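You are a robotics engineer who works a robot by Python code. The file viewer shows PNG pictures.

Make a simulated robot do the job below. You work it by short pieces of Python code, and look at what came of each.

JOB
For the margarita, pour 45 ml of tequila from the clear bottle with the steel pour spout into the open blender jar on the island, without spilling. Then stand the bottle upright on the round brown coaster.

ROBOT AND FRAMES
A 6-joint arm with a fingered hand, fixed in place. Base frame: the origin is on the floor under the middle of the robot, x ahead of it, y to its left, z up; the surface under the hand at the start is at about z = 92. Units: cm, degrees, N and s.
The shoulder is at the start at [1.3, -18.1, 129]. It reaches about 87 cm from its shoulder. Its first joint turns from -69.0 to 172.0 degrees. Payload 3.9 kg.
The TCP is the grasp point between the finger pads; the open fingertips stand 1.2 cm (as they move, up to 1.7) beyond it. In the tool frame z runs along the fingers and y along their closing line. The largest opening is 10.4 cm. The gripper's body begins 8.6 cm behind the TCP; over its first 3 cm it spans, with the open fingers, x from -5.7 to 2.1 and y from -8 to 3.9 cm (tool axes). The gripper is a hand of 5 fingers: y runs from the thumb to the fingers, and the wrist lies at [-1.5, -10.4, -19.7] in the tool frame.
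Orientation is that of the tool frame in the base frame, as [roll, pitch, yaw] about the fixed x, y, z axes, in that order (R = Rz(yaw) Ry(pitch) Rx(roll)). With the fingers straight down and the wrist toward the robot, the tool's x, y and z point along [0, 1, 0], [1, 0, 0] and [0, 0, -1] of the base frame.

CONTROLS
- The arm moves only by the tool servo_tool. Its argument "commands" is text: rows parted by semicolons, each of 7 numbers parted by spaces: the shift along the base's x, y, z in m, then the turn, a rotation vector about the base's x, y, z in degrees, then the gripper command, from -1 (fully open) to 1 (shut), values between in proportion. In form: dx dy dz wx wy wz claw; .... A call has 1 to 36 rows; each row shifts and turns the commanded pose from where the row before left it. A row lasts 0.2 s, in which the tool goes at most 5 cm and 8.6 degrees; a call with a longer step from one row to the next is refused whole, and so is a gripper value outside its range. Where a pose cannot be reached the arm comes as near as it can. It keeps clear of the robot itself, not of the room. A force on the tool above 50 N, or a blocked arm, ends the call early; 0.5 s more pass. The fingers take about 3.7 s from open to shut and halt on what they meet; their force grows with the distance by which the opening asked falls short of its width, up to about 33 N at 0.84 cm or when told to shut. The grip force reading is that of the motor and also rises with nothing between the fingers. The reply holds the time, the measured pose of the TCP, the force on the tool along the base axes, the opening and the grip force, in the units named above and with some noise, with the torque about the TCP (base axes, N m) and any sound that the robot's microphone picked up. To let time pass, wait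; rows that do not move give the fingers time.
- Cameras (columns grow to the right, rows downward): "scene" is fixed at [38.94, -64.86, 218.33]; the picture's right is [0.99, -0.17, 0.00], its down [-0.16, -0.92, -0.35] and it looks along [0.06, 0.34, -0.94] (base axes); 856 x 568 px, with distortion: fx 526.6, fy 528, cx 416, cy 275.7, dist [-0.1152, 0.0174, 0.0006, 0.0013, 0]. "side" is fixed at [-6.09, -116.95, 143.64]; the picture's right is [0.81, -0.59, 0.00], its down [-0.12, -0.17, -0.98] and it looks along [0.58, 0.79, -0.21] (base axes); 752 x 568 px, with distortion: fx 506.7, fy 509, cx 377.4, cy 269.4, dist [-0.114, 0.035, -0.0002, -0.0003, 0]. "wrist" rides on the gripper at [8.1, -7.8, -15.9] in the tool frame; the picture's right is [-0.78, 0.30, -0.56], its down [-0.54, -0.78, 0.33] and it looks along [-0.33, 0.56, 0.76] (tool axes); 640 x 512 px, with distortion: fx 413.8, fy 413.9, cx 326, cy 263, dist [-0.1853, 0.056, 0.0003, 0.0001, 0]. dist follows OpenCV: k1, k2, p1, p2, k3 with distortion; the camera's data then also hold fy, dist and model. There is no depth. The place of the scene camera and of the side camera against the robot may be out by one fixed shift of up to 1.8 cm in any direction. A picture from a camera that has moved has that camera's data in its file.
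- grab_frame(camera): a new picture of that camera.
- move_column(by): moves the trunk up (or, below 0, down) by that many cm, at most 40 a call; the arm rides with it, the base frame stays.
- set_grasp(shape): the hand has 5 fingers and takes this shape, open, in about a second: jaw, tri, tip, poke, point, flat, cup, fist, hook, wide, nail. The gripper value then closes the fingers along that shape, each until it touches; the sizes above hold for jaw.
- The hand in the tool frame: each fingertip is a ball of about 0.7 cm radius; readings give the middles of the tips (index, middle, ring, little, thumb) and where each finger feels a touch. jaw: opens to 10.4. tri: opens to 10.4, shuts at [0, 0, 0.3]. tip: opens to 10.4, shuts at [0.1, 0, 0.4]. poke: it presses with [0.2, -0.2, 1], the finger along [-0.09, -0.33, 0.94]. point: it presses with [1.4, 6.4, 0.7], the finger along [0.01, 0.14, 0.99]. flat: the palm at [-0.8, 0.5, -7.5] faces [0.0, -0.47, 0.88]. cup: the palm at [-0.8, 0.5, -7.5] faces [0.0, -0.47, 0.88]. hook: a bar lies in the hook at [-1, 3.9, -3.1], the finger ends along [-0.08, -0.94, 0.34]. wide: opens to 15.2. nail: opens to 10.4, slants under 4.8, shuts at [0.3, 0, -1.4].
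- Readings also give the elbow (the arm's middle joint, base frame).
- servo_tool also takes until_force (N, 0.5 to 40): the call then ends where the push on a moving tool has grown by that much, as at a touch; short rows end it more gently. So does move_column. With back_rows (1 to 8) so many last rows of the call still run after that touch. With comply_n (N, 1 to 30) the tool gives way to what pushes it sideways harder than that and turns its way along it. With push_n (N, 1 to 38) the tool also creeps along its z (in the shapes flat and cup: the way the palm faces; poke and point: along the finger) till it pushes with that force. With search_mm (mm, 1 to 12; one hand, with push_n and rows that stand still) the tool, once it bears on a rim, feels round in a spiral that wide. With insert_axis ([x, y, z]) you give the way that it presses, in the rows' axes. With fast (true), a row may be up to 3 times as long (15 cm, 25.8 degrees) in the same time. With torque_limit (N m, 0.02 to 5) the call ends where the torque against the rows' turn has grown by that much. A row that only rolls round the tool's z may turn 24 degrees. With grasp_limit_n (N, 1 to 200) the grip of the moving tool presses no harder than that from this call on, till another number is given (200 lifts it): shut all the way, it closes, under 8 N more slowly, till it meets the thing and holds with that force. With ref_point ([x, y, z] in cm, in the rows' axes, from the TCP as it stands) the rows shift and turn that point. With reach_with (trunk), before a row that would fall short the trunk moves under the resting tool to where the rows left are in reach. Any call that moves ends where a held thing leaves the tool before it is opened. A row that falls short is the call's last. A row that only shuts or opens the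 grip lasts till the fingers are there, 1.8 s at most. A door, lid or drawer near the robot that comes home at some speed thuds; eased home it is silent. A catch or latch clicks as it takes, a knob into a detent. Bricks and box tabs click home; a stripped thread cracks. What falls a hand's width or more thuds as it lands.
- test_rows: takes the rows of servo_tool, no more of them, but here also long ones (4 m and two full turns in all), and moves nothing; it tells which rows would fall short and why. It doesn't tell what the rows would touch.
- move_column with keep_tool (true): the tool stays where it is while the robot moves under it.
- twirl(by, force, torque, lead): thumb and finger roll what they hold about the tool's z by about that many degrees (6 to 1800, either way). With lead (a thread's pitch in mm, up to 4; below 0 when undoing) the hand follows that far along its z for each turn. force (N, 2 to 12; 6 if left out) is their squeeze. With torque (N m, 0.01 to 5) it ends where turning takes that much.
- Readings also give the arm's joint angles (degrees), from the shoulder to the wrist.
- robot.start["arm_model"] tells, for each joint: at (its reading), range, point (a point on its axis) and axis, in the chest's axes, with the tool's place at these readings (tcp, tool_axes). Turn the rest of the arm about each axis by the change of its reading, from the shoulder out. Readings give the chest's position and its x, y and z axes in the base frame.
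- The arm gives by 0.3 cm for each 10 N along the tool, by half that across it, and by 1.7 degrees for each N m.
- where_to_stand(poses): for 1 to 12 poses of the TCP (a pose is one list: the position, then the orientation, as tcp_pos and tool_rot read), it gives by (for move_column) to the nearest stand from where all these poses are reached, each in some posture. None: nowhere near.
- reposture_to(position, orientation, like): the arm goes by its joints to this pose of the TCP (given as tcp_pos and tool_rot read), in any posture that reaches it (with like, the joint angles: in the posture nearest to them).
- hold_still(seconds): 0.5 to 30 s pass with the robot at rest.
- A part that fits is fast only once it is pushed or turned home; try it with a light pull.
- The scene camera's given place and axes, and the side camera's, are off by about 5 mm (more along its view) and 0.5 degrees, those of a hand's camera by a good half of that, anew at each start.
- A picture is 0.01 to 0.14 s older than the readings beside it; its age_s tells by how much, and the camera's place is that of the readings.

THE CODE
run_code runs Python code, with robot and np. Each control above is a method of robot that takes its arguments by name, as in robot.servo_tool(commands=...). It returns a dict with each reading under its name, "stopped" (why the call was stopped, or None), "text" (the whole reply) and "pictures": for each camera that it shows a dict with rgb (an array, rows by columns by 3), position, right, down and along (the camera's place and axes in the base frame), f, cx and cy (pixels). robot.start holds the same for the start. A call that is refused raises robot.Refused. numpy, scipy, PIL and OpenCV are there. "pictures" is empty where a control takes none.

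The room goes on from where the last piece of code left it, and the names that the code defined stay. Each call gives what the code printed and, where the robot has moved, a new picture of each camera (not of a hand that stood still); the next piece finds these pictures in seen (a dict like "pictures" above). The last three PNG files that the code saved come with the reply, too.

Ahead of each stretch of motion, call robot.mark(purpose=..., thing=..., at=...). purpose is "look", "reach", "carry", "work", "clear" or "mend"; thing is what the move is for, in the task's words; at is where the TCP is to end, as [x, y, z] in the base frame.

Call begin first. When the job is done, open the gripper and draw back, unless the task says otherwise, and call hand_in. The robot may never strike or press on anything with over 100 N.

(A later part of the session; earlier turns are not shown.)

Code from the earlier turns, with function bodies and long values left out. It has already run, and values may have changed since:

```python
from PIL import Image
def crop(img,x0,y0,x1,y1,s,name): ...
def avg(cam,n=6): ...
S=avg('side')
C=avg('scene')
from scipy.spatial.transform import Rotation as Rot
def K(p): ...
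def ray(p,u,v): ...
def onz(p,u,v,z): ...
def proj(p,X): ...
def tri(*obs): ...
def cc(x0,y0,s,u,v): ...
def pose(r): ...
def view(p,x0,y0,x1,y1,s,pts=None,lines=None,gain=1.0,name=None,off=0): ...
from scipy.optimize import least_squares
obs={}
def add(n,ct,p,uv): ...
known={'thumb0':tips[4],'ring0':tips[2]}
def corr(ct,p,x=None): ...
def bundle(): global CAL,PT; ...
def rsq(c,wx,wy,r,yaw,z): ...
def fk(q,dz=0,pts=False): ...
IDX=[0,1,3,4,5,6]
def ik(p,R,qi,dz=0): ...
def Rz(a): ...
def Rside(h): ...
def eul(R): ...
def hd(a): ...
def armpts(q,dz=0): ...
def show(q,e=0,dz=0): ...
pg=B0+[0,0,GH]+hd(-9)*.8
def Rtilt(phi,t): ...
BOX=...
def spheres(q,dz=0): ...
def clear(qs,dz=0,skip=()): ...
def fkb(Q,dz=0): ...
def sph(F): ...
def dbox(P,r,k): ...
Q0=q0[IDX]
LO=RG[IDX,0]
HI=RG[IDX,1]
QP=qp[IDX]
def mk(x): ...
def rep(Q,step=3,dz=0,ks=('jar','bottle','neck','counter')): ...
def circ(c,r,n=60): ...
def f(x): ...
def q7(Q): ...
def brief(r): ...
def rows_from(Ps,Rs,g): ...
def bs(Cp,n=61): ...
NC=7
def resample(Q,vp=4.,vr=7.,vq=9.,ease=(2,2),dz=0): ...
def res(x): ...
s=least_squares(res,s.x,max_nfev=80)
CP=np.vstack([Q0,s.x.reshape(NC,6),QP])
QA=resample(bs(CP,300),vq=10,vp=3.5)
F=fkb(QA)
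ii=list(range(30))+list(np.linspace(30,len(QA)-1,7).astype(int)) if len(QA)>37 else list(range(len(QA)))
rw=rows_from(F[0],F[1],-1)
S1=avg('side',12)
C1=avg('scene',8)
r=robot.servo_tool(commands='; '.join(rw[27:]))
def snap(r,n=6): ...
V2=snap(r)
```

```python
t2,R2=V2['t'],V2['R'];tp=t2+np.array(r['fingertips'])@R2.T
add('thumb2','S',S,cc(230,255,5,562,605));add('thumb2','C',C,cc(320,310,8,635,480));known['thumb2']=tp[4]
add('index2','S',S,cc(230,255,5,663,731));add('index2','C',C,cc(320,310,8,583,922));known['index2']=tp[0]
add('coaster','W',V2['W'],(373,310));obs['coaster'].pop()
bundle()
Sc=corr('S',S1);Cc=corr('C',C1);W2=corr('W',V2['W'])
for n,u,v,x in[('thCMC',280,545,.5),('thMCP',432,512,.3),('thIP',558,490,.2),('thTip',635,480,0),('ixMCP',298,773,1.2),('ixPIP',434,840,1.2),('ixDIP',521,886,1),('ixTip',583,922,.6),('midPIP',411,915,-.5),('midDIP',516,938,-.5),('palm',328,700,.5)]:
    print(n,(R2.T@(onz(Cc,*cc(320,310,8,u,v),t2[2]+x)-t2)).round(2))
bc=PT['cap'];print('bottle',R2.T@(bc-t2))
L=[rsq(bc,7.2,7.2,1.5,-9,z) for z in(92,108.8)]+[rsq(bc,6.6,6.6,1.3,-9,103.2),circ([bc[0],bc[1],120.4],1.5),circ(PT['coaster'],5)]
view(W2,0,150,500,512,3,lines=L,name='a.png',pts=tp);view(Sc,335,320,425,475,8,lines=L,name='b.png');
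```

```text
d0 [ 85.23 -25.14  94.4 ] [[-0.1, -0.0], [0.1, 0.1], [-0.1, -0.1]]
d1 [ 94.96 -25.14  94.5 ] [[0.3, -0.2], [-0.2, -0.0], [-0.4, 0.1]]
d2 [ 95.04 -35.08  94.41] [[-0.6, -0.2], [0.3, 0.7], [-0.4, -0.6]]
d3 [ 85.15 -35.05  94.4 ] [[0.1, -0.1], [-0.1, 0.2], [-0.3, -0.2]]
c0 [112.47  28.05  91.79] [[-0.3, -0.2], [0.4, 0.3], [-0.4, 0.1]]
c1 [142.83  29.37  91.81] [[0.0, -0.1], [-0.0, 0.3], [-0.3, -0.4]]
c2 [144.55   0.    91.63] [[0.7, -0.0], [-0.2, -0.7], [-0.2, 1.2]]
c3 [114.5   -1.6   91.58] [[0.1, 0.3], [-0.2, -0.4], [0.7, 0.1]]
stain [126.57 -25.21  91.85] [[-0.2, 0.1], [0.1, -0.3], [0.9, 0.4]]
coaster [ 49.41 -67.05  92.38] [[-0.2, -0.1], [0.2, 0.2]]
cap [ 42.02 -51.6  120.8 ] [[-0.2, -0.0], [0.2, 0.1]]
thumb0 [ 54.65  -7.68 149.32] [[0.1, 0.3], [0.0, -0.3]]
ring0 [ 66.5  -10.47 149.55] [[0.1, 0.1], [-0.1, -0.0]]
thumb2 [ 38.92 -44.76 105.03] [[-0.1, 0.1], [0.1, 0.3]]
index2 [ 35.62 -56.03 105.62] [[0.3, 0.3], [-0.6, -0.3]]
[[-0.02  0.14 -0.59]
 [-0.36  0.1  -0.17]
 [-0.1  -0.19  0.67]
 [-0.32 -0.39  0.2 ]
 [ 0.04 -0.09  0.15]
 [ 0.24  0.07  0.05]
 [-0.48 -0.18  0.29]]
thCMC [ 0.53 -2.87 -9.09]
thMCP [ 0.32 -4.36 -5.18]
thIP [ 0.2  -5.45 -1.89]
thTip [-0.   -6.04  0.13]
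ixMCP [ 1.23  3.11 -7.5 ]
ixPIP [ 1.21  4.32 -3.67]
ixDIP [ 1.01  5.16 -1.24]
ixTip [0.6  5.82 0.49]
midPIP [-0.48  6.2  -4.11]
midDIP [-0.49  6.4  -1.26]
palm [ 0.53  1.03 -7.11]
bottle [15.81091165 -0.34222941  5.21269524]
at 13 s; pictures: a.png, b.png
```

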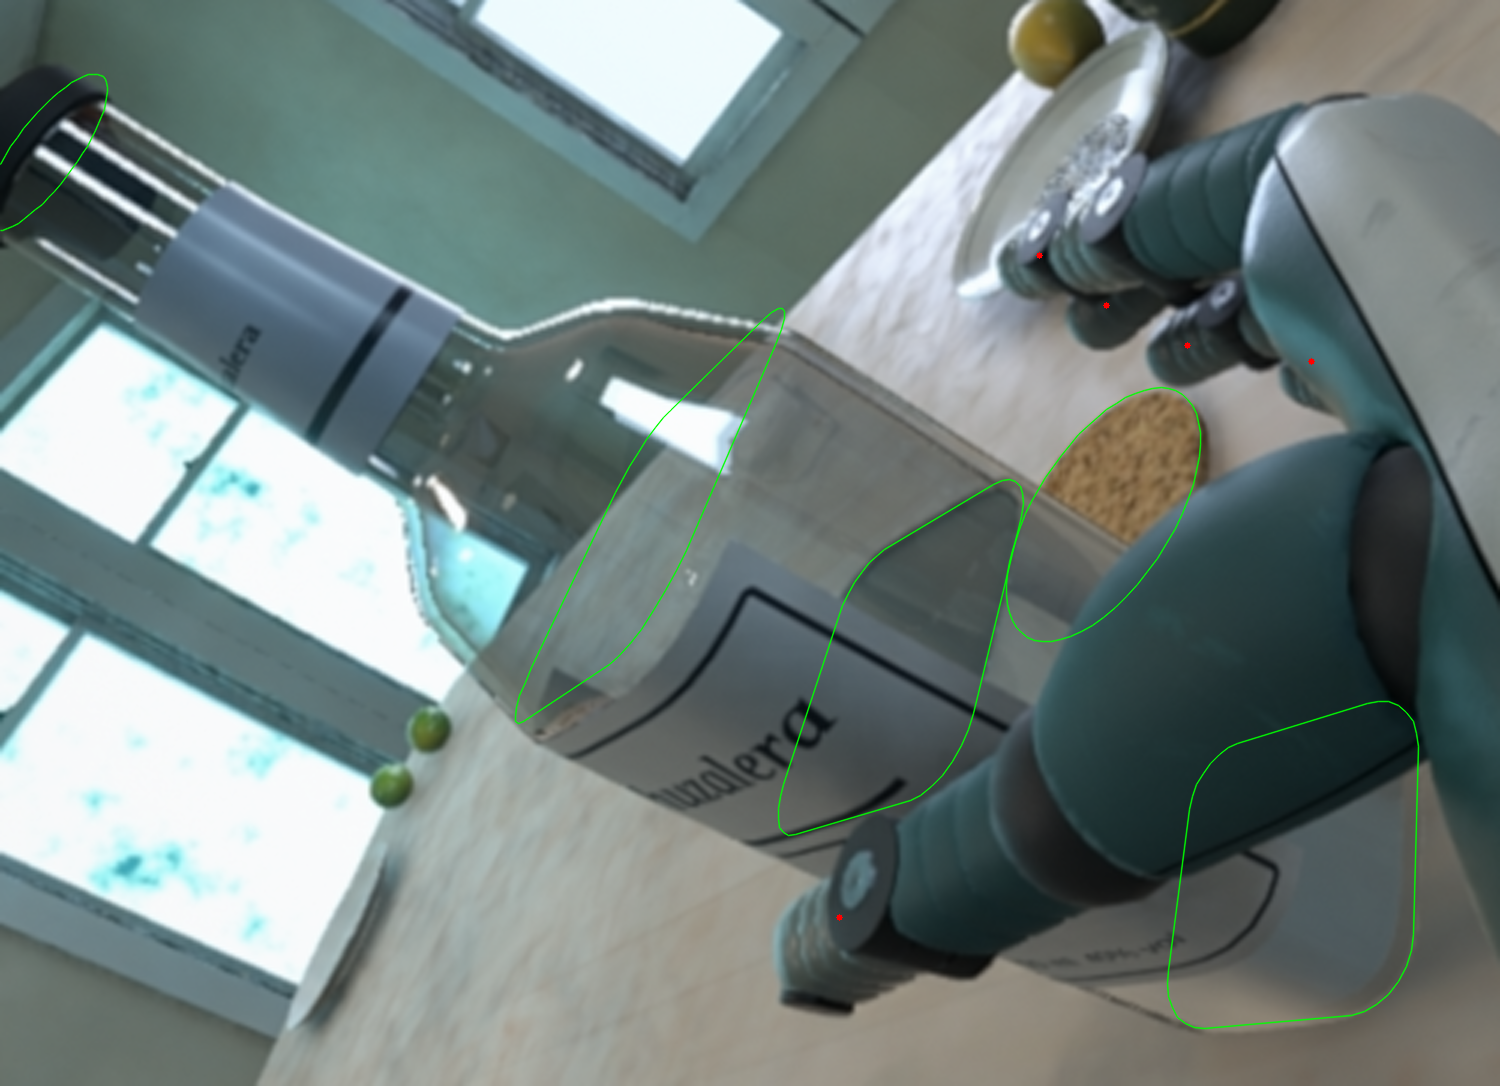

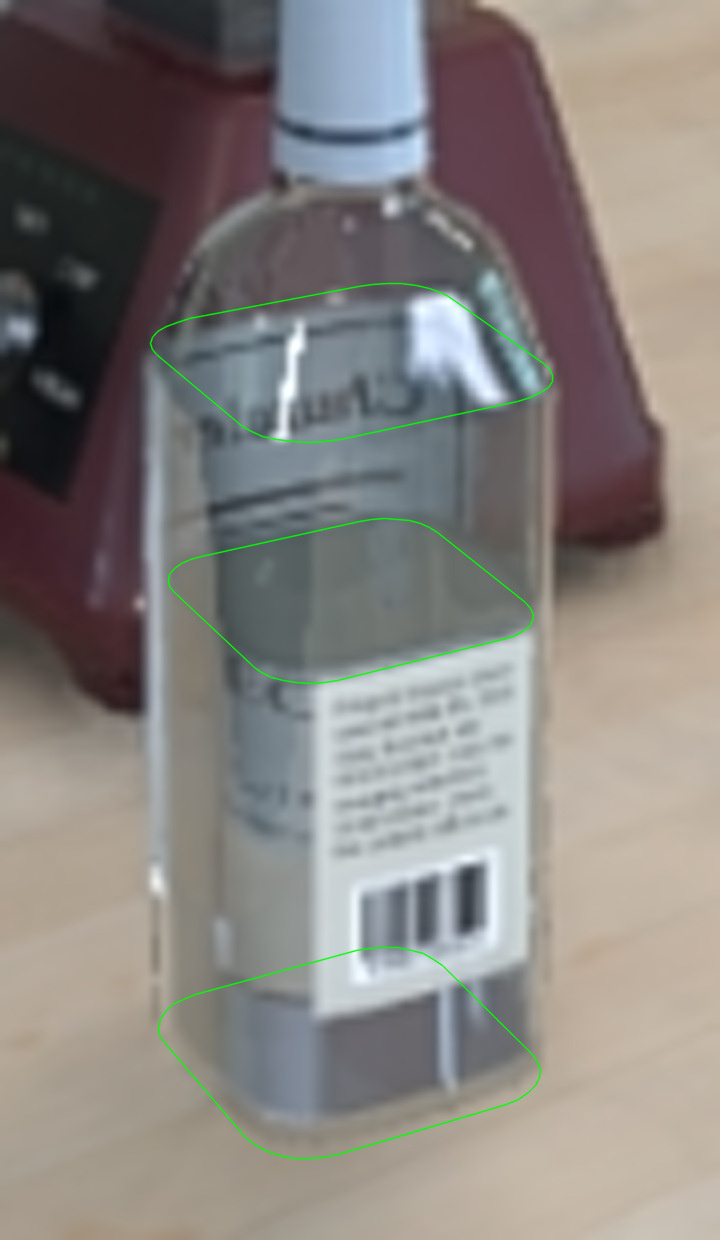

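```python
from scipy.spatial.transform import Slerp
B0=np.array([42.0,-51.55,92.]);CO=np.array([49.35,-67.0,92.5])
Rg=Rside(-15.5);pg=B0+[0,0,10.3]-Rg@np.array([0,-.3,-.1])
u=np.array([0,.12,.34,.6,.82,.95,1]);sl=Slerp([0,1],Rot.from_matrix([R2,Rg]))
Ps=t2+u[:,None]*(pg-t2);Rs=sl(u).as_matrix()
r=robot.servo_tool(commands='; '.join(rows_from(Ps,Rs,-1)+['0 0 0 0 0 0 -1','0 0 0 0 0 0 1','0 0 0 0 0 0 1','0 0 0 0 0 0 1']))
brief(r);print(pg,r['text'])
V3=snap(r,8)
view(V3['W'],0,0,640,512,2,name='a.png');view(V3['S'],230,255,440,475,5,name='b.png');view(V3['C'],320,310,460,440,8,name='c.png');
```

```text
{'stopped': None, 'time': 17.2, 'tcp_pos': [42.24, -51.88, 102.28], 'tool_rot': [118.3, -89.7, 46.3], 'ft_force': [-0.7, 1.2, 1.9], 'mean force': [0.23, -0.14, 0.29], 'moment': [-0.24, 0.11, 0.02], 'opening': 5.55, 'grip_force': 33.1, 'fingertips': [[0.59, 3.81, 0.38], [-1.08, 3.91, 0.36], [-2.8, 3.97, 0.04], [-4.31, 3.83, -1.18], [0.08, -4.12, 0.32]], 'touch': [[0.54, 3.37, 0.43], [-1.13, 3.4, 0.31], [-2.85, 3.43, 0.0], [-4.33, 3.51, -1.18], [0.02, -3.79, 0.3]], 'joint angles': [-19.9, 57.1, 0.0, 118.6, 140.8, 76.1, 3.4], "joints allow a turn about the tool's z of": [20.0, -160.0], 'trunk travel left (down, up)': [-39.2, 6.5], 'chest position': [-2.67, -0.52, 128.86]}
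[ 42.01619153 -51.86581297 102.3       ] time: 17.2
tcp_pos: [42.24, -51.88, 102.28]
tool_rot: [118.3, -89.7, 46.3]
ft_force: [-0.7, 1.2, 1.9]
mean force: [0.23, -0.14, 0.29]
moment: [-0.24, 0.11, 0.02]
opening: 5.55
grip_force: 33.1
shape: jaw
fingertips: [[0.59, 3.81, 0.38], [-1.08, 3.91, 0.36], [-2.8, 3.97, 0.04], [-4.31, 3.83, -1.18], [0.08, -4.12, 0.32]]
touch: [[0.54, 3.37, 0.43], [-1.13, 3.4, 0.31], [-2.85, 3.43, 0.0], [-4.33, 3.51, -1.18], [0.02, -3.79, 0.3]]
joint angles: [-19.9, 57.1, 0.0, 118.6, 140.8, 76.1, 3.4]
elbow: [-2.42, -45.84, 111.02]
joints allow a turn about the tool's z of: [20.0, -160.0]
trunk travel left (down, up): [-39.2, 6.5]
chest position: [-2.67, -0.52, 128.86]
chest axes: [[0.9999, 0.0, -0.0119], [0.0, 1.0, 0.0035], [0.0119, -0.0035, 0.9999]]
at 17 s; pictures: scene, wrist, side, a.png, b.png, c.png
```

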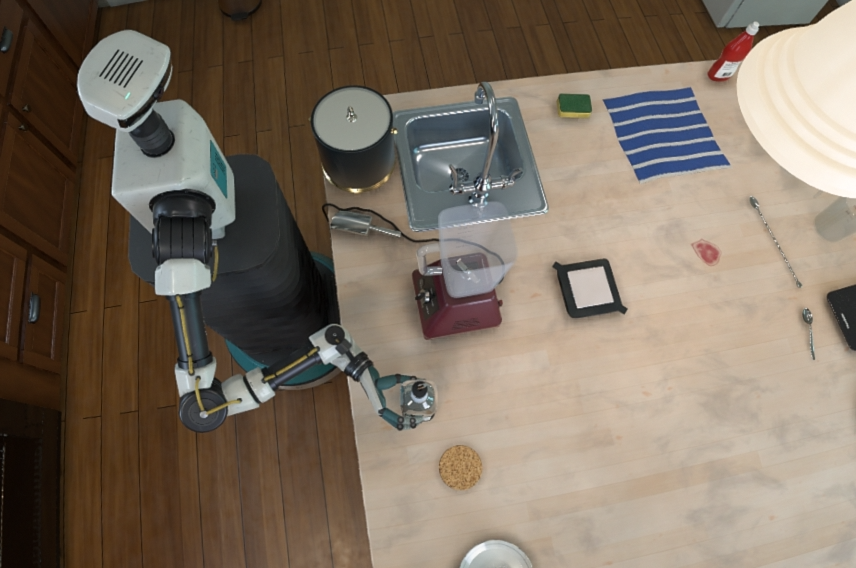

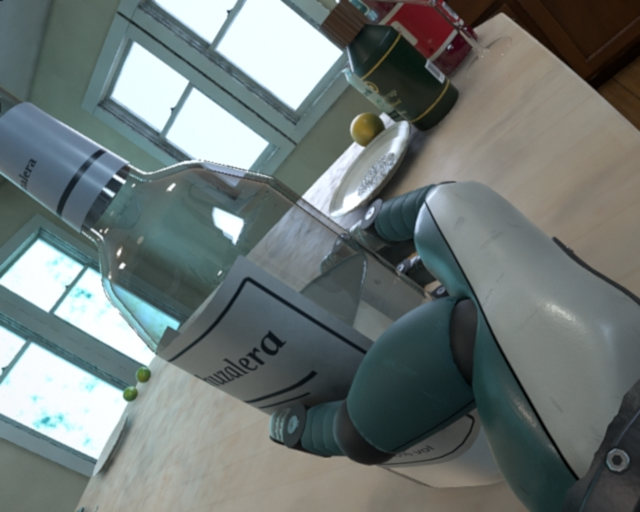

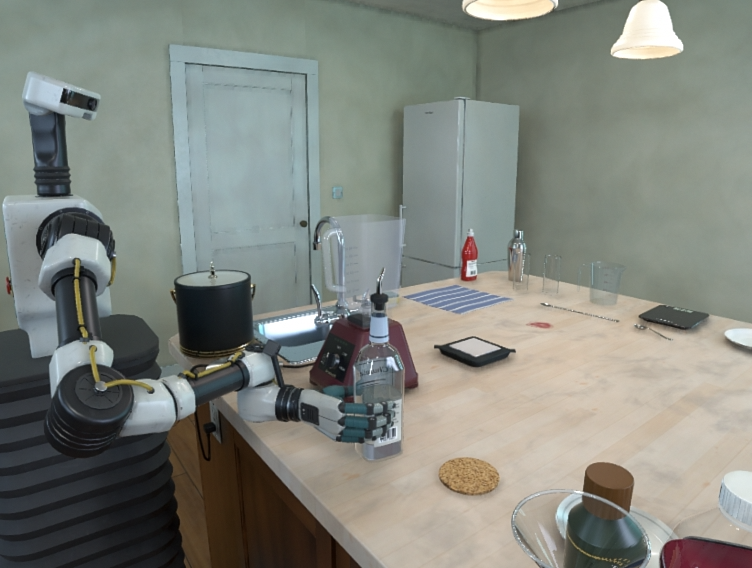

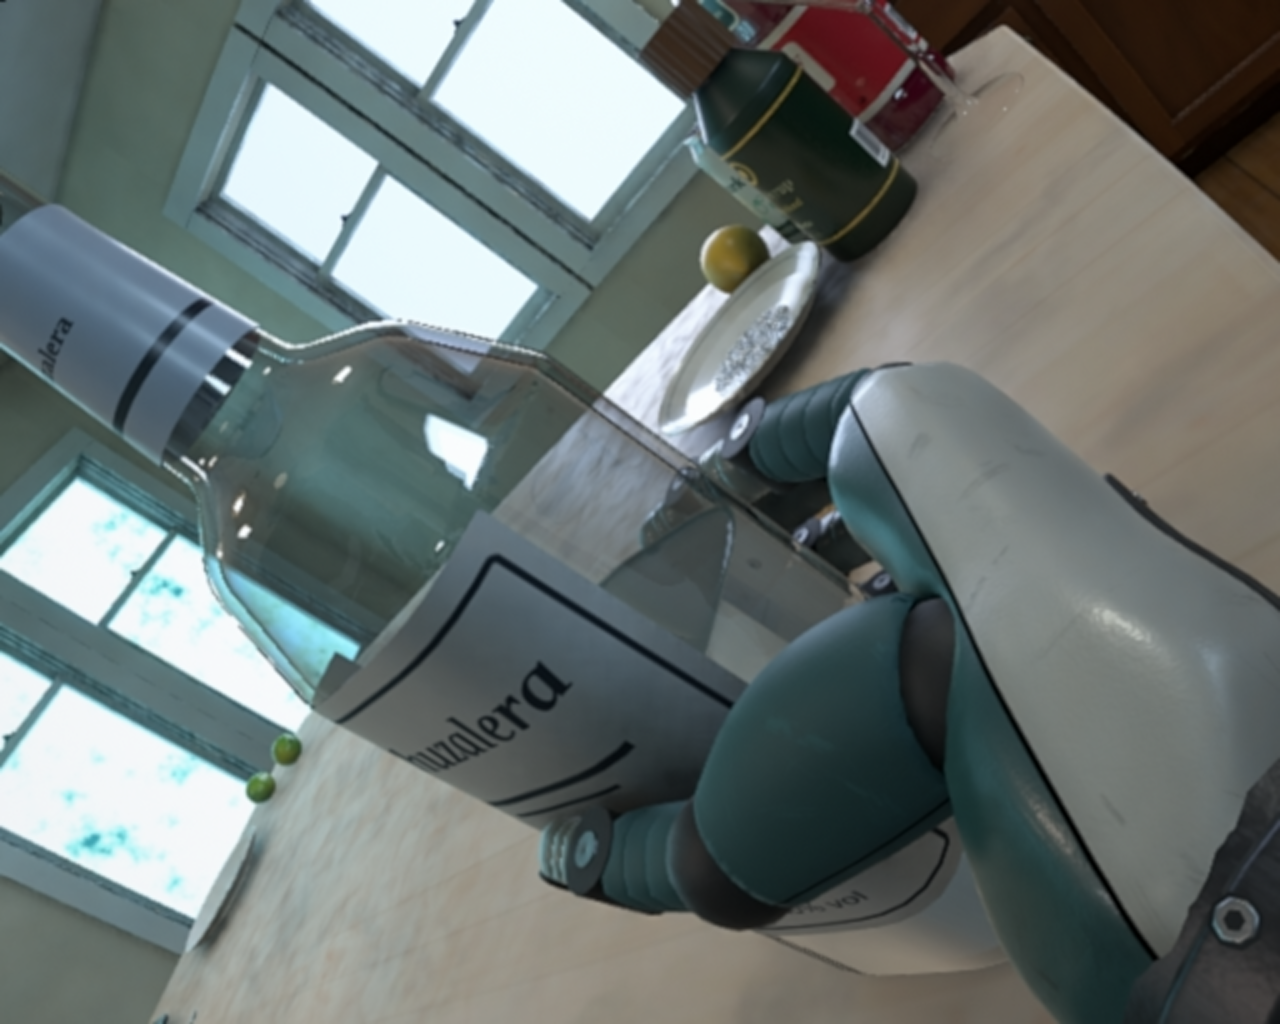

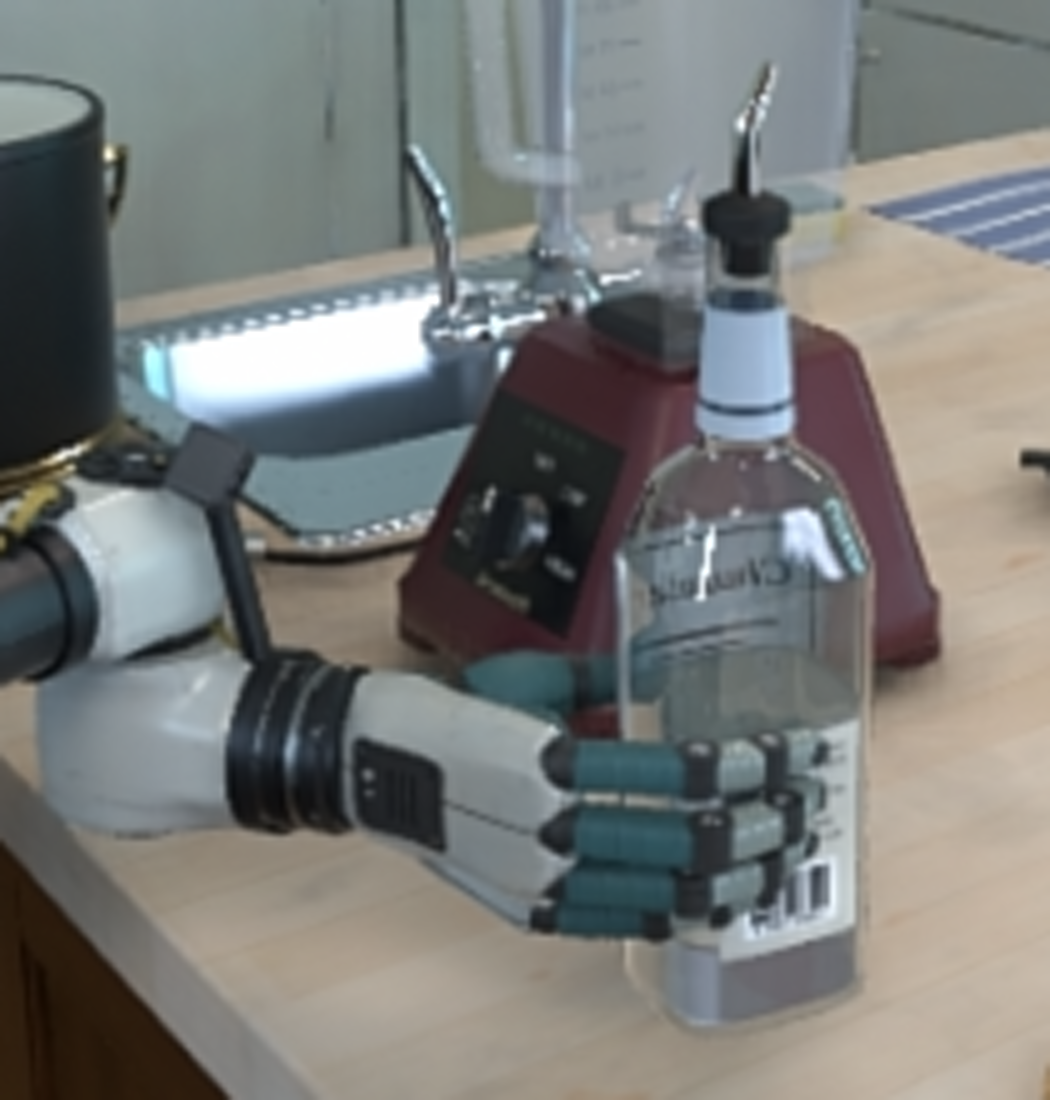

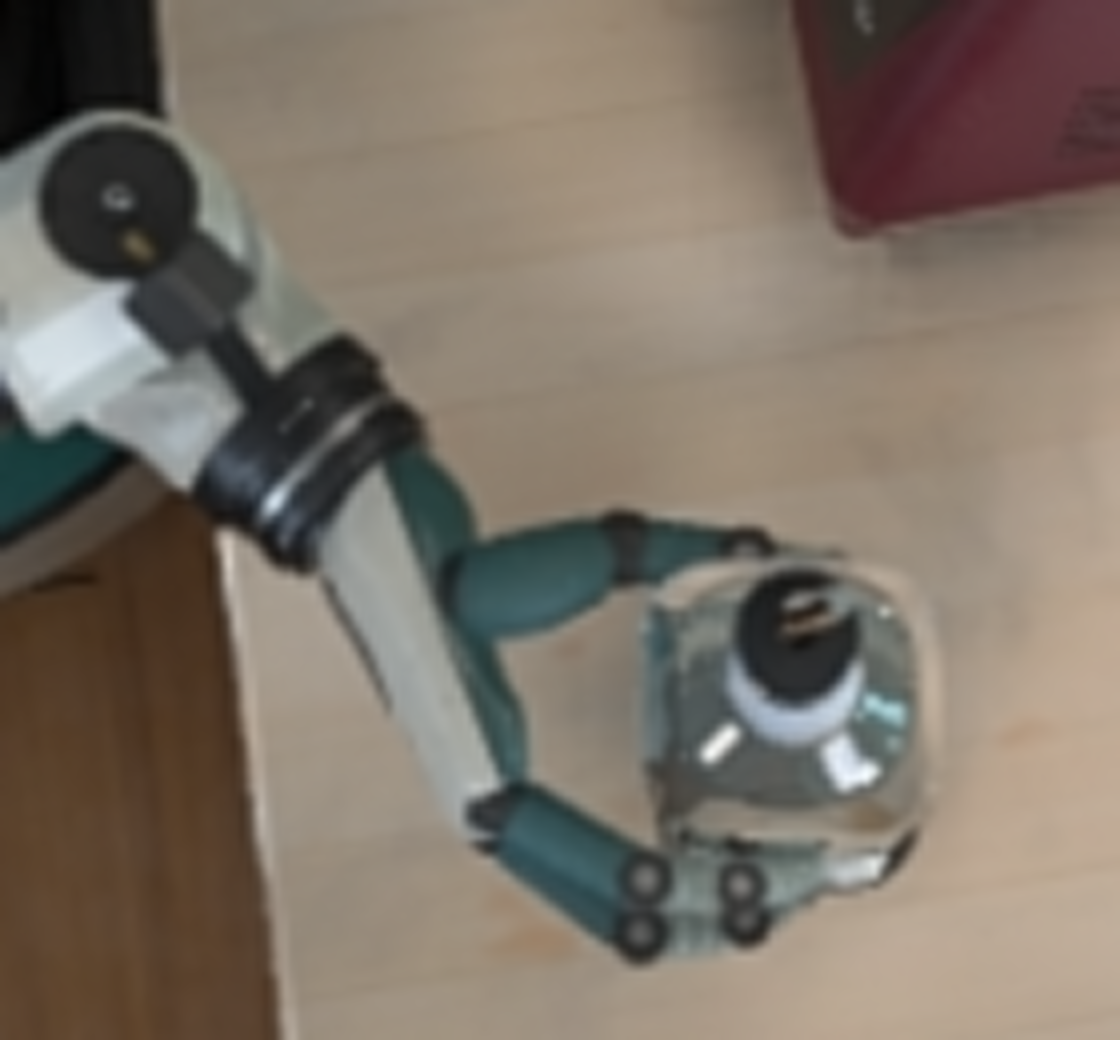

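```python
t3,R3=V3['t'],V3['R'];Q3=np.array(r['joint angles'])[IDX]
CHP=np.array(r['chest position']);CHR=np.array(r['chest axes']).T
print('fk err',fkb(Q3)[0]-t3)
Sc=corr('S',S1);Cc=corr('C',C1)
for z in (130.4,130.8):
    q=np.array([onz(Cc,*cc(410,190,9,u,v),z) for u,v in[(530,127),(630,706),(268,470),(932,380)]])
    jc=np.array([(q[2,0]+q[3,0])/2,(q[0,1]+q[1,1])/2]);w=(q[3,0]-q[2,0],q[0,1]-q[1,1])
    uv=(proj(Sc,rsq(jc,13.2,13.2,2.8,0,z))-[300,195]+.5)*9
    print(z,jc.round(2),np.round(w,2),uv.min(0).round(),uv.max(0).round())
JC=np.array([56.9,-27.1,130.7]);BOX['jar']=([50.2,-33.7,92],[63.6,-20.4,130.7]);BOX['handle']=([45.5,-28.5,110],[51,-25.5,128.5])
S3=corr('S',V3['S']);C3=corr('C',V3['C'])
tipW=tri((S3,*cc(230,255,5,770,63)),(C3,*cc(320,310,8,850,605)));capW=tri((S3,*cc(230,255,5,747,213)),(C3,*cc(320,310,8,797,635)))
tipT=R3.T@(tipW[0]-t3);print(tipW,capW,tipT,R3.T@(capW[0]-t3))
BP=np.array([[x,-.2,-.3] for x in(-7,-3,1,5.5,8,11,13,15,17,18.5,21)]+[tipT]);BR=np.array([4.4,4.2,4.2,4.2,3.2,1.7,1.6,1.5,1.5,1.6,.4,.3])
def bsph(F): return F[0][:,None]+np.einsum('nij,kj->nki',F[1],BP),BR
def pourpose(t,phi,roll):
    R=Rtilt(phi,t)@Rside(phi-90+roll)
    z=np.interp(t,[55,70,85,100,115,135],[139.3,137.3,135.2,133.3,132.2,131.7])
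    back=np.interp(t,[55,70,85,100,135],[3.6,2.6,1.8,1.5,1.2])
    tip=np.r_[JC[:2],z]-hd(phi)*back-hd(phi-90)*.5
    return tip-R@tipT,R
for phi,roll in[(100,0),(105,0),(110,0),(120,0),(110,-10),(120,-15)]:
    q=np.array([30,45,0,80,20,25,30.]);Qs=[]
    for t in(130,115,100,85,70,55):
        q,e=ik(*pourpose(t,phi,roll),q);Qs.append(q[IDX])
    F=fkb(np.array(Qs));print(phi,roll,F[5].round(2),'bottle',dbox(*bsph(F),'jar').min(1).round(1),'arm',dbox(*sph(F),'jar').min(1).round(1),dbox(*sph(F),'base').min().round(1));print(np.round(Qs).astype(int).tolist())
```

```text
fk err [[-0.11348898  0.10804399  0.28722272]]
130.4 [ 56.74 -26.87] [13.98 13.15] [259. 184.] [928. 263.]
130.8 [ 56.66 -27.04] [13.92 13.09] [260. 169.] [930. 246.]
(array([ 42.98, -51.86, 125.77]), [0.09, 0.09]) (array([ 42.  , -51.72, 120.79]), [0.03, 0.03]) [23.49243062 -0.10749472  0.64980663] [18.50948375 -0.00518857 -0.31981908]
100 0 [0.84 0.7  0.55 0.32 0.14 0.32] bottle [0.8 1.2 1.8 2.4 3.3 3.9] arm [15.5 15.2 14.7 13.5 12.  10.3] 11.8
[[62, 48, 56, -51, 56, 66], [52, 49, 57, -36, 48, 66], [41, 49, 63, -19, 37, 63], [31, 48, 73, 3, 25, 55], [20, 55, 92, 75, 15, 2], [15, 59, 99, 118, 22, -24]]
105 0 [0.9  0.8  0.72 0.58 0.31 0.21] bottle [0.8 1.2 1.8 2.4 3.3 3.8] arm [15.8 15.5 15.  13.8 12.2 10.4] 10.5
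[[71, 44, 43, -55, 66, 63], [62, 45, 43, -42, 59, 66], [52, 44, 49, -29, 49, 68], [41, 44, 58, -15, 36, 69], [31, 43, 72, 6, 21, 62], [20, 53, 93, 104, 13, -13]]
110 0 [0.68 0.57 0.64 0.69 0.56 0.18] bottle [0.8 1.2 1.8 2.4 3.3 3.7] arm [16.  16.  15.4 14.2 12.5  8.9] 7.1
[[82, 41, 25, -59, 77, 58], [75, 41, 23, -49, 72, 61], [65, 40, 30, -37, 62, 68], [52, 40, 43, -25, 48, 75], [40, 39, 57, -13, 32, 78], [29, 39, 75, 12, 14, 67]]
120 0 [ 0.06  0.02  0.   -0.   -0.07 -0.09] bottle [0.8 1.6 2.3 2.7 3.1 3.7] arm [13.9 13.5 12.9 12.  10.9  9.6] 8.1
[[95, 37, 2, -65, 87, 49], [89, 37, 2, -55, 81, 56], [82, 36, 2, -47, 76, 64], [77, 35, 4, -40, 71, 72], [74, 33, 2, -34, 66, 79], [71, 31, 2, -31, 62, 88]]
110 -10 [ 0.03  0.   -0.05 -0.13 -0.19 -0.24] bottle [0.9 1.3 1.6 1.9 2.6 3.3] arm [14.8 14.3 13.4 11.8  9.8  7.3] 4.6
[[93, 38, 2, -57, 89, 44], [85, 38, 3, -45, 84, 49], [79, 37, 3, -34, 79, 54], [75, 34, 2, -25, 75, 59], [71, 32, 2, -16, 70, 64], [68, 28, 2, -8, 65, 69]]
120 -15 [ 0.01 -0.   -0.    0.   -0.15 -0.23] bottle [1.4 2.5 2.9 3.  2.8 2.9] arm [11.6 11.  10.   8.6  6.9  4.9] 3.6
[[91, 35, 2, -52, 93, 46], [84, 34, 3, -40, 87, 52], [78, 33, 5, -30, 80, 58], [73, 31, 7, -22, 73, 63], [71, 28, 4, -15, 69, 68], [69, 26, 2, -9, 64, 73]]
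at 17 s; pictures: none, as the robot has not moved
```

```python
NS=81;NC2=9
uu=np.linspace(0,1,NS)
TT=np.interp(uu,[0,.06,.12,.2,.5,1],[0,0,3,13,55,130])
def tiltof(M): return np.degrees(np.arccos(np.clip(M[...,2,0],-1,1)))
def res(x):
    Q=bs(np.vstack([Q3,x.reshape(NC2,6)]),NS);F=fkb(Q);P,r_=sph(F);Pb,rb=bsph(F);tip=Pb[:,-1];t=tiltof(F[1])
    o=[np.diff(Q,axis=0).ravel()*.2,np.diff(F[0],axis=0).ravel()*2,np.diff(F[1],axis=0).ravel()*50,np.diff(F[0],2,axis=0).ravel()*8,(t-TT)*.4]
    m=TT>=55;ax=F[1][:,:2,0]/np.maximum(np.linalg.norm(F[1][:,:2,0],axis=1,keepdims=True),1e-6)
    z=np.interp(TT,[55,70,85,100,115,135],[139,137,135.3,133.7,132.9,132.7]);back=np.interp(TT,[55,70,85,100,135],[3.6,2.6,1.8,1.5,1.2])
    tg=np.c_[JC[:2]-[.4,0]-ax*back[:,None],z]
    o.append(((tip-tg)[m]*np.interp(TT[m],[55,85],[.7,3])[:,None]).ravel())
    for k in('jar','handle','base'):
        o.append((np.maximum(0,7-dbox(P,r_,k))*2).ravel())
        o.append((np.maximum(0,np.interp(TT,[30,55,90,120],[4.5,3.5,2,1.5])[:,None]-dbox(Pb,rb,k))*3).ravel())
    o.append(((F[0][:7]-F[0][0])-np.c_[np.zeros((7,2)),np.arange(7)*.6]).ravel()*2)
    o.append((F[1][:6]-F[1][0]).ravel()*60)
    o+=[np.maximum(0,Q-(HI-10)).ravel(),np.maximum(0,(LO+10)-Q).ravel(),np.maximum(0,.36-F[5])*60,np.maximum(0,-F[1][:,2,2])*30,np.maximum(0,F[1][:,2,2]-.2)*30]
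    return np.concatenate(o)
Qi=np.array([Q3,[-15,60,120,135,72,0],[0,55,112,125,50,-15],[15,50,97,90,25,-10],[25,48,82,35,22,30],[31,48,73,3,25,55],[41,49,63,-19,37,63],[52,49,57,-36,48,66],[62,48,56,-51,56,66]])
x0=np.array([np.interp(np.linspace(0,1,NC2+1)[1:],np.linspace(0,1,len(Qi)),Qi[:,j]) for j in range(6)]).T.ravel()
s2=least_squares(res,x0,max_nfev=80);CP2=np.vstack([Q3,s2.x.reshape(NC2,6)])
Q=bs(CP2,NS);F=fkb(Q);Pb,rb=bsph(F)
for i in range(0,NS,5): print(i,Q[i].round(),F[0][i].round(1),'tilt',tiltof(F[1][i]).round(),'phi',np.degrees(np.arctan2(F[1][i][1,0],F[1][i][0,0])).round(),'zz',F[1][i][2,2].round(2),'tip',Pb[i,-1].round(1),F[5][i].round(2),dbox(Pb[i],rb,'jar').min().round(1),dbox(Pb[i],rb,'base').min().round(1))
print({k:round(float(dbox(*sph(F),k).min()),1) for k in ('jar','handle','base','counter')})
QD=bs(CP2,801);FD=fkb(QD);TD=tiltof(FD[1])
Ft=fkb(QD[np.linspace(0,800,37).astype(int)]);print(robot.test_rows(commands='; '.join(rows_from(Ft[0],Ft[1],1)))['text'])
```

```text
0 [-20.  57. 119. 141.  76.   3.] [ 42.1 -51.8 102.6] tilt 1.0 phi 64.0 zz -0.0 tip [ 42.9 -51.7 126.1] 0.58 15.3 10.5
5 [-20.  64. 122. 146.  80.   4.] [ 42.4 -51.7 105.5] tilt 1.0 phi 82.0 zz 0.0 tip [ 43.1 -51.4 129. ] 0.49 15.2 10.5
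10 [-18.  66. 122. 145.  81.   1.] [ 43.8 -51.8 108.4] tilt 5.0 phi 91.0 zz 0.02 tip [ 44.4 -49.7 131.8] 0.46 14.4 10.5
15 [-14.  65. 121. 142.  78.  -4.] [ 45.7 -51.8 111.4] tilt 12.0 phi 93.0 zz 0.06 tip [ 46.1 -47.1 134.4] 0.47 13.2 11.0
20 [-10.  63. 118. 136.  72. -11.] [ 48.  -51.8 114.4] tilt 20.0 phi 93.0 zz 0.09 tip [ 48.2 -43.8 136.5] 0.5 10.3 12.0
25 [ -5.  61. 115. 130.  65. -17.] [ 50.5 -51.8 117.4] tilt 29.0 phi 93.0 zz 0.11 tip [ 50.7 -40.5 138. ] 0.53 7.8 13.6
30 [  1.  58. 111. 124.  56. -22.] [ 53.  -51.8 120.4] tilt 38.0 phi 93.0 zz 0.13 tip [ 53.  -37.5 139. ] 0.55 6.2 15.5
35 [  7.  55. 106. 116.  48. -24.] [ 55.2 -51.6 123.2] tilt 46.0 phi 94.0 zz 0.15 tip [ 54.7 -34.6 139.4] 0.55 5.1 17.4
40 [ 12.  51. 101. 103.  39. -22.] [ 56.9 -51.2 125.5] tilt 55.0 phi 95.0 zz 0.19 tip [ 55.9 -31.9 138.8] 0.51 3.9 18.8
45 [ 17.  48.  95.  85.  33. -13.] [ 58.1 -51.3 127.6] tilt 65.0 phi 96.0 zz 0.22 tip [ 56.7 -30.2 137.7] 0.43 3.0 20.3
50 [22. 46. 88. 60. 30.  3.] [ 58.6 -52.  130. ] tilt 74.0 phi 96.0 zz 0.24 tip [ 56.9 -29.5 136.6] 0.35 2.7 21.9
55 [27. 45. 80. 35. 31. 21.] [ 58.7 -52.3 132.5] tilt 83.0 phi 97.0 zz 0.23 tip [ 56.7 -29.1 135.5] 0.35 2.3 23.6
60 [33. 46. 72. 14. 35. 36.] [ 58.7 -52.1 135.3] tilt 92.0 phi 97.0 zz 0.21 tip [ 56.7 -28.7 134.4] 0.44 2.0 25.2
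65 [38. 47. 67. -1. 41. 43.] [ 58.4 -51.5 138.4] tilt 102.0 phi 96.0 zz 0.2 tip [ 56.7 -28.6 133.6] 0.54 2.1 25.8
70 [ 44.  48.  63. -13.  45.  47.] [ 57.9 -50.4 141.5] tilt 111.0 phi 95.0 zz 0.2 tip [ 56.6 -28.5 133.1] 0.62 2.1 25.8
75 [ 48.  49.  62. -22.  49.  50.] [ 57.4 -49.  144.1] tilt 119.0 phi 94.0 zz 0.19 tip [ 56.6 -28.4 132.8] 0.67 1.8 25.5
80 [ 52.  49.  61. -28.  51.  52.] [ 57.  -47.9 145.9] tilt 124.0 phi 93.0 zz 0.19 tip [ 56.5 -28.4 132.7] 0.71 1.7 25.4
{'jar': 8.5, 'handle': 10.4, 'base': 6.9, 'counter': 4.6}
every row is in reach
fingertips at the last pose, as now bent (base frame): [[56.5, -45.5, 148.4], [56.5, -46.9, 149.4], [56.2, -48.3, 150.3], [55.1, -49.8, 150.9], [58.4, -50.1, 142.2]]
at 17 s; pictures: scene, wrist, side
```

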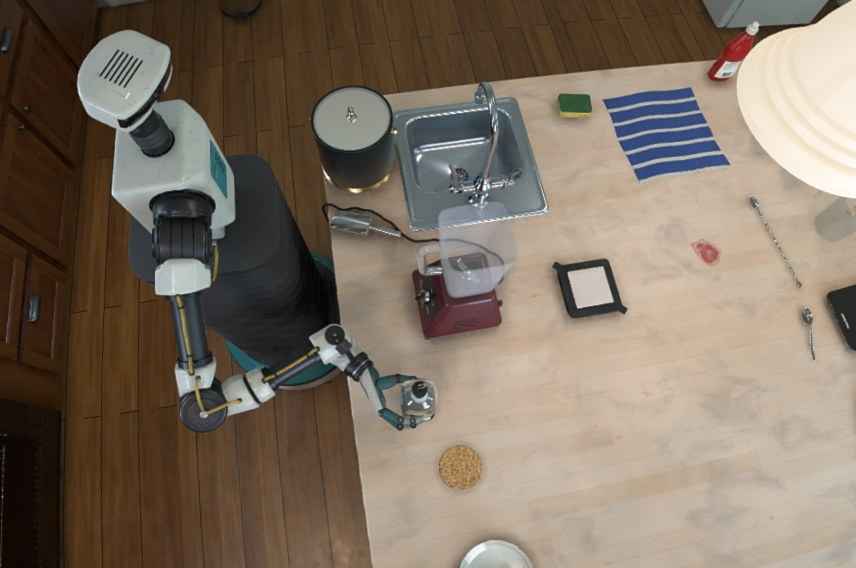

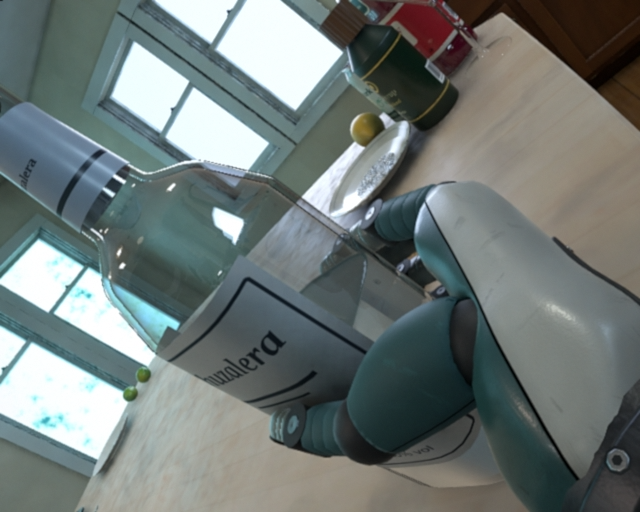

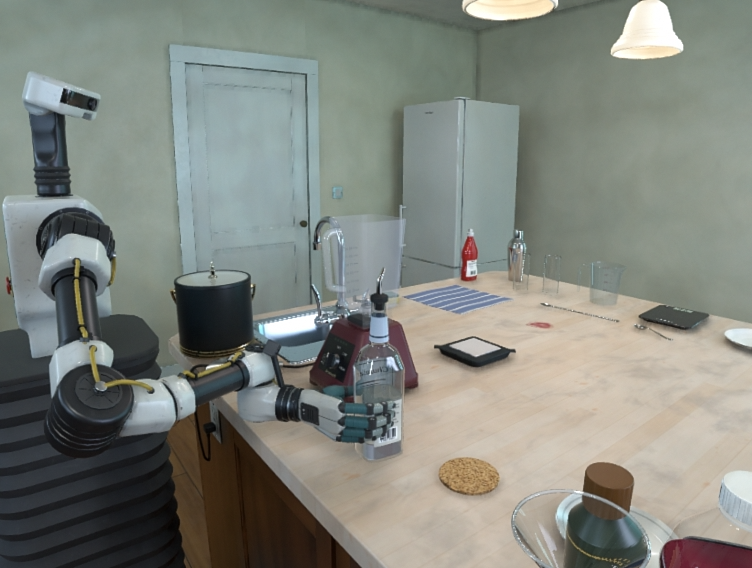

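```python
def seg(i0,i1,**kw):
    Qs=QD[i0:i1+1] if i1>i0 else QD[i1:i0+1][::-1]
    F=fkb(resample(Qs,**kw));return rows_from(F[0],F[1],1)
fl=lambda v:[round(float(a),1) for a in v]
robot.mark(purpose='carry',thing='tequila bottle, to the open blender jar',at=fl(FD[0][420]))
r=robot.servo_tool(commands='; '.join(seg(0,100,vp=1.6,vr=4,ease=(2,1))));brief(r)
V4=snap(r,4)
Image.fromarray(np.hstack([view(V3['W'],0,90,500,500,1.6),view(V4['W'],0,90,500,500,1.6)])).save('a.png')
```

```text
{'stopped': None, 'time': 19.4, 'tcp_pos': [43.82, -51.83, 108.19], 'tool_rot': [75.1, -85.5, 90.7], 'ft_force': [0.3, 0.3, -9.9], 'moment': [0.01, 0.01, 0.02], 'opening': 5.55, 'grip_force': 32.9, 'fingertips': [[0.54, 3.77, 0.44], [-1.22, 3.77, 0.37], [-2.82, 3.88, 0.14], [-4.4, 3.91, -1.22], [-0.14, -4.18, 0.3]], 'touch': [[0.51, 3.35, 0.4], [-1.13, 3.42, 0.3], [-2.86, 3.38, -0.05], [-4.38, 3.51, -1.1], [-0.04, -3.81, 0.25]], 'joint angles': [-18.3, 66.7, 0.0, 122.4, 145.9, 81.0, 2.1], "joints allow a turn about the tool's z of": [10.0, -130.0], 'trunk travel left (down, up)': [-39.2, 6.5], 'chest position': [-2.62, -0.62, 128.92]}
at 19 s; pictures: scene, wrist, side, a.png
```

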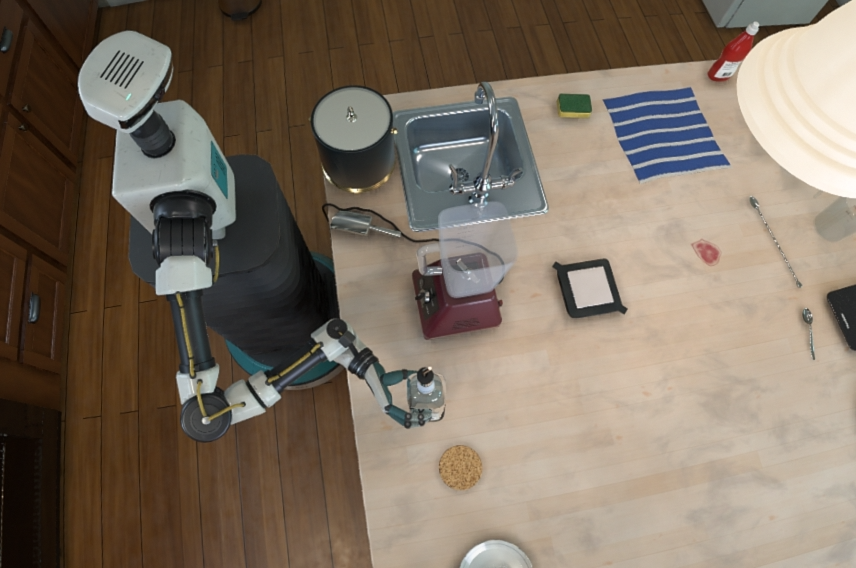

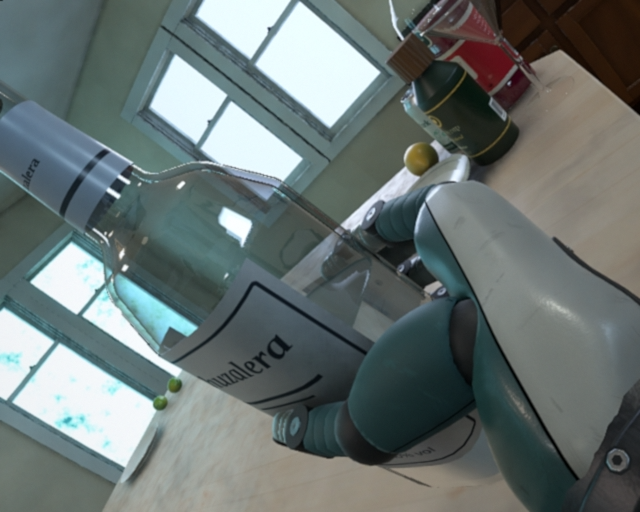

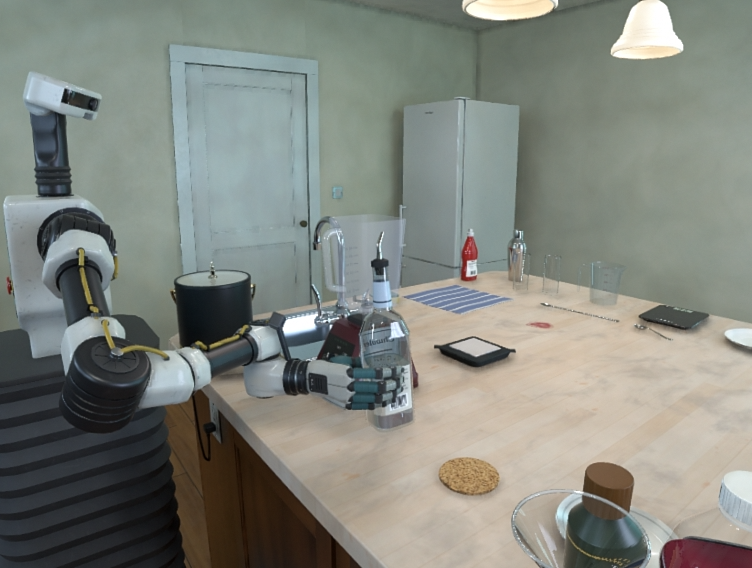

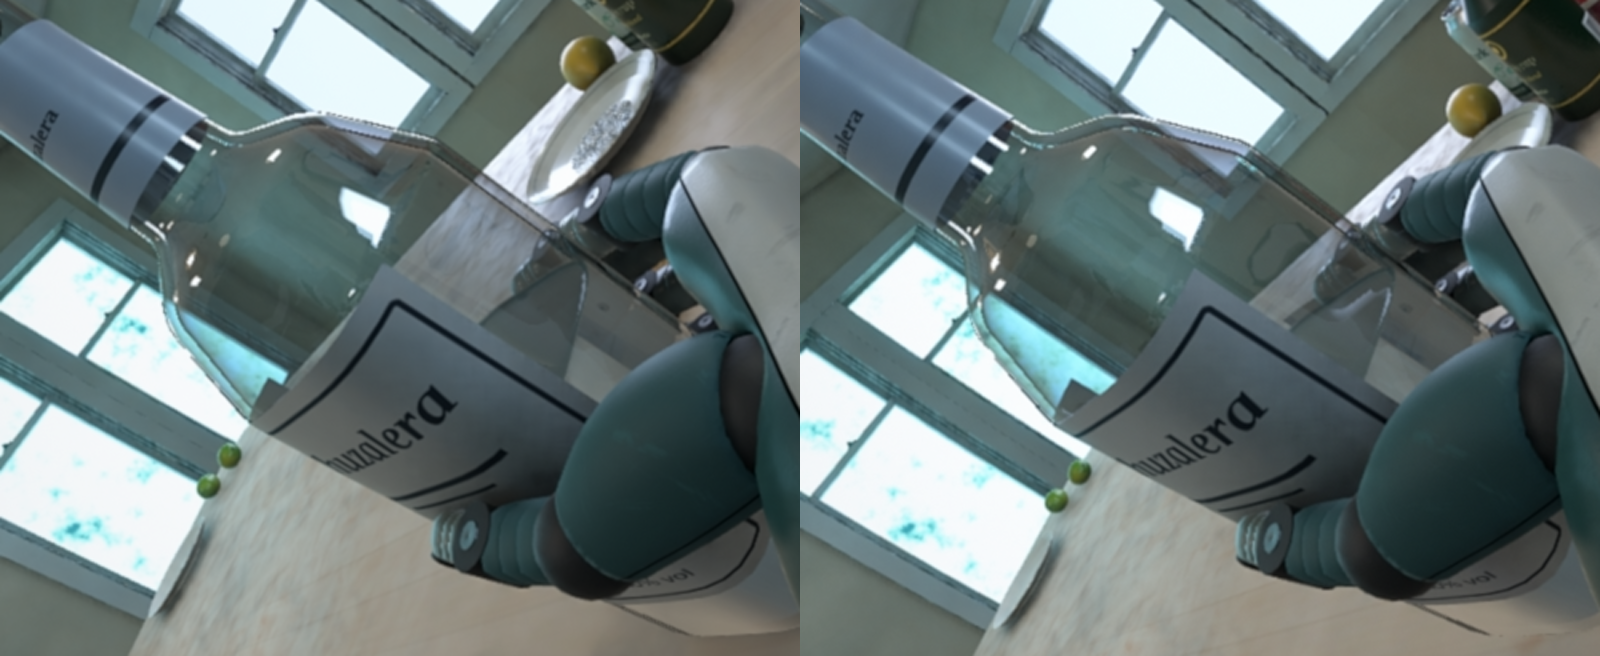

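```python
r=robot.servo_tool(commands='; '.join(seg(100,400,vp=2.2,vr=5,ease=(2,3))));brief(r)
hs=[robot.hold_still(seconds=3) for i in range(2)];print([h['mean force'] for h in hs]);r=hs[-1]
V5=snap(r,10);print(tiltof(V5['R']),FD[0][400],V5['t']+V5['R']@tipT)
view(V5['W'],0,0,640,512,2,name='a.png');view(V5['S'],280,140,520,340,5,name='b.png');view(V5['C'],400,190,580,420,5,name='c.png');
```

```text
{'stopped': None, 'time': 23.4, 'tcp_pos': [56.97, -51.32, 125.19], 'tool_rot': [77.1, -35.2, 94.8], 'ft_force': [0.2, 0.3, -9.8], 'moment': [0.11, -0.03, -0.03], 'opening': 5.63, 'grip_force': 32.7, 'fingertips': [[0.41, 3.6, 0.4], [-1.16, 3.76, 0.37], [-2.8, 3.72, -0.03], [-4.32, 3.78, -1.26], [-0.04, -4.48, 0.25]], 'touch': [[0.45, 3.25, 0.3], [-1.01, 3.22, 0.31], [-2.87, 3.15, -0.11], [-4.3, 3.38, -1.27], [0.03, -3.88, 0.28]], 'joint angles': [11.0, 52.4, 0.0, 102.7, 105.3, 40.6, -23.0], "joints allow a turn about the tool's z of": [50.0, -270.0], 'trunk travel left (down, up)': [-39.2, 6.5], 'chest position': [-2.39, -0.71, 128.9]}
[[0.17, 0.12, -9.08], [-0.03, -0.1, -8.93]]
54.79999999999998 [ 56.92269839 -51.2088247  125.46323787] [ 56.07070203 -32.01873728 138.6347171 ]
at 29 s; pictures: scene, wrist, side, a.png, b.png, c.png
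```

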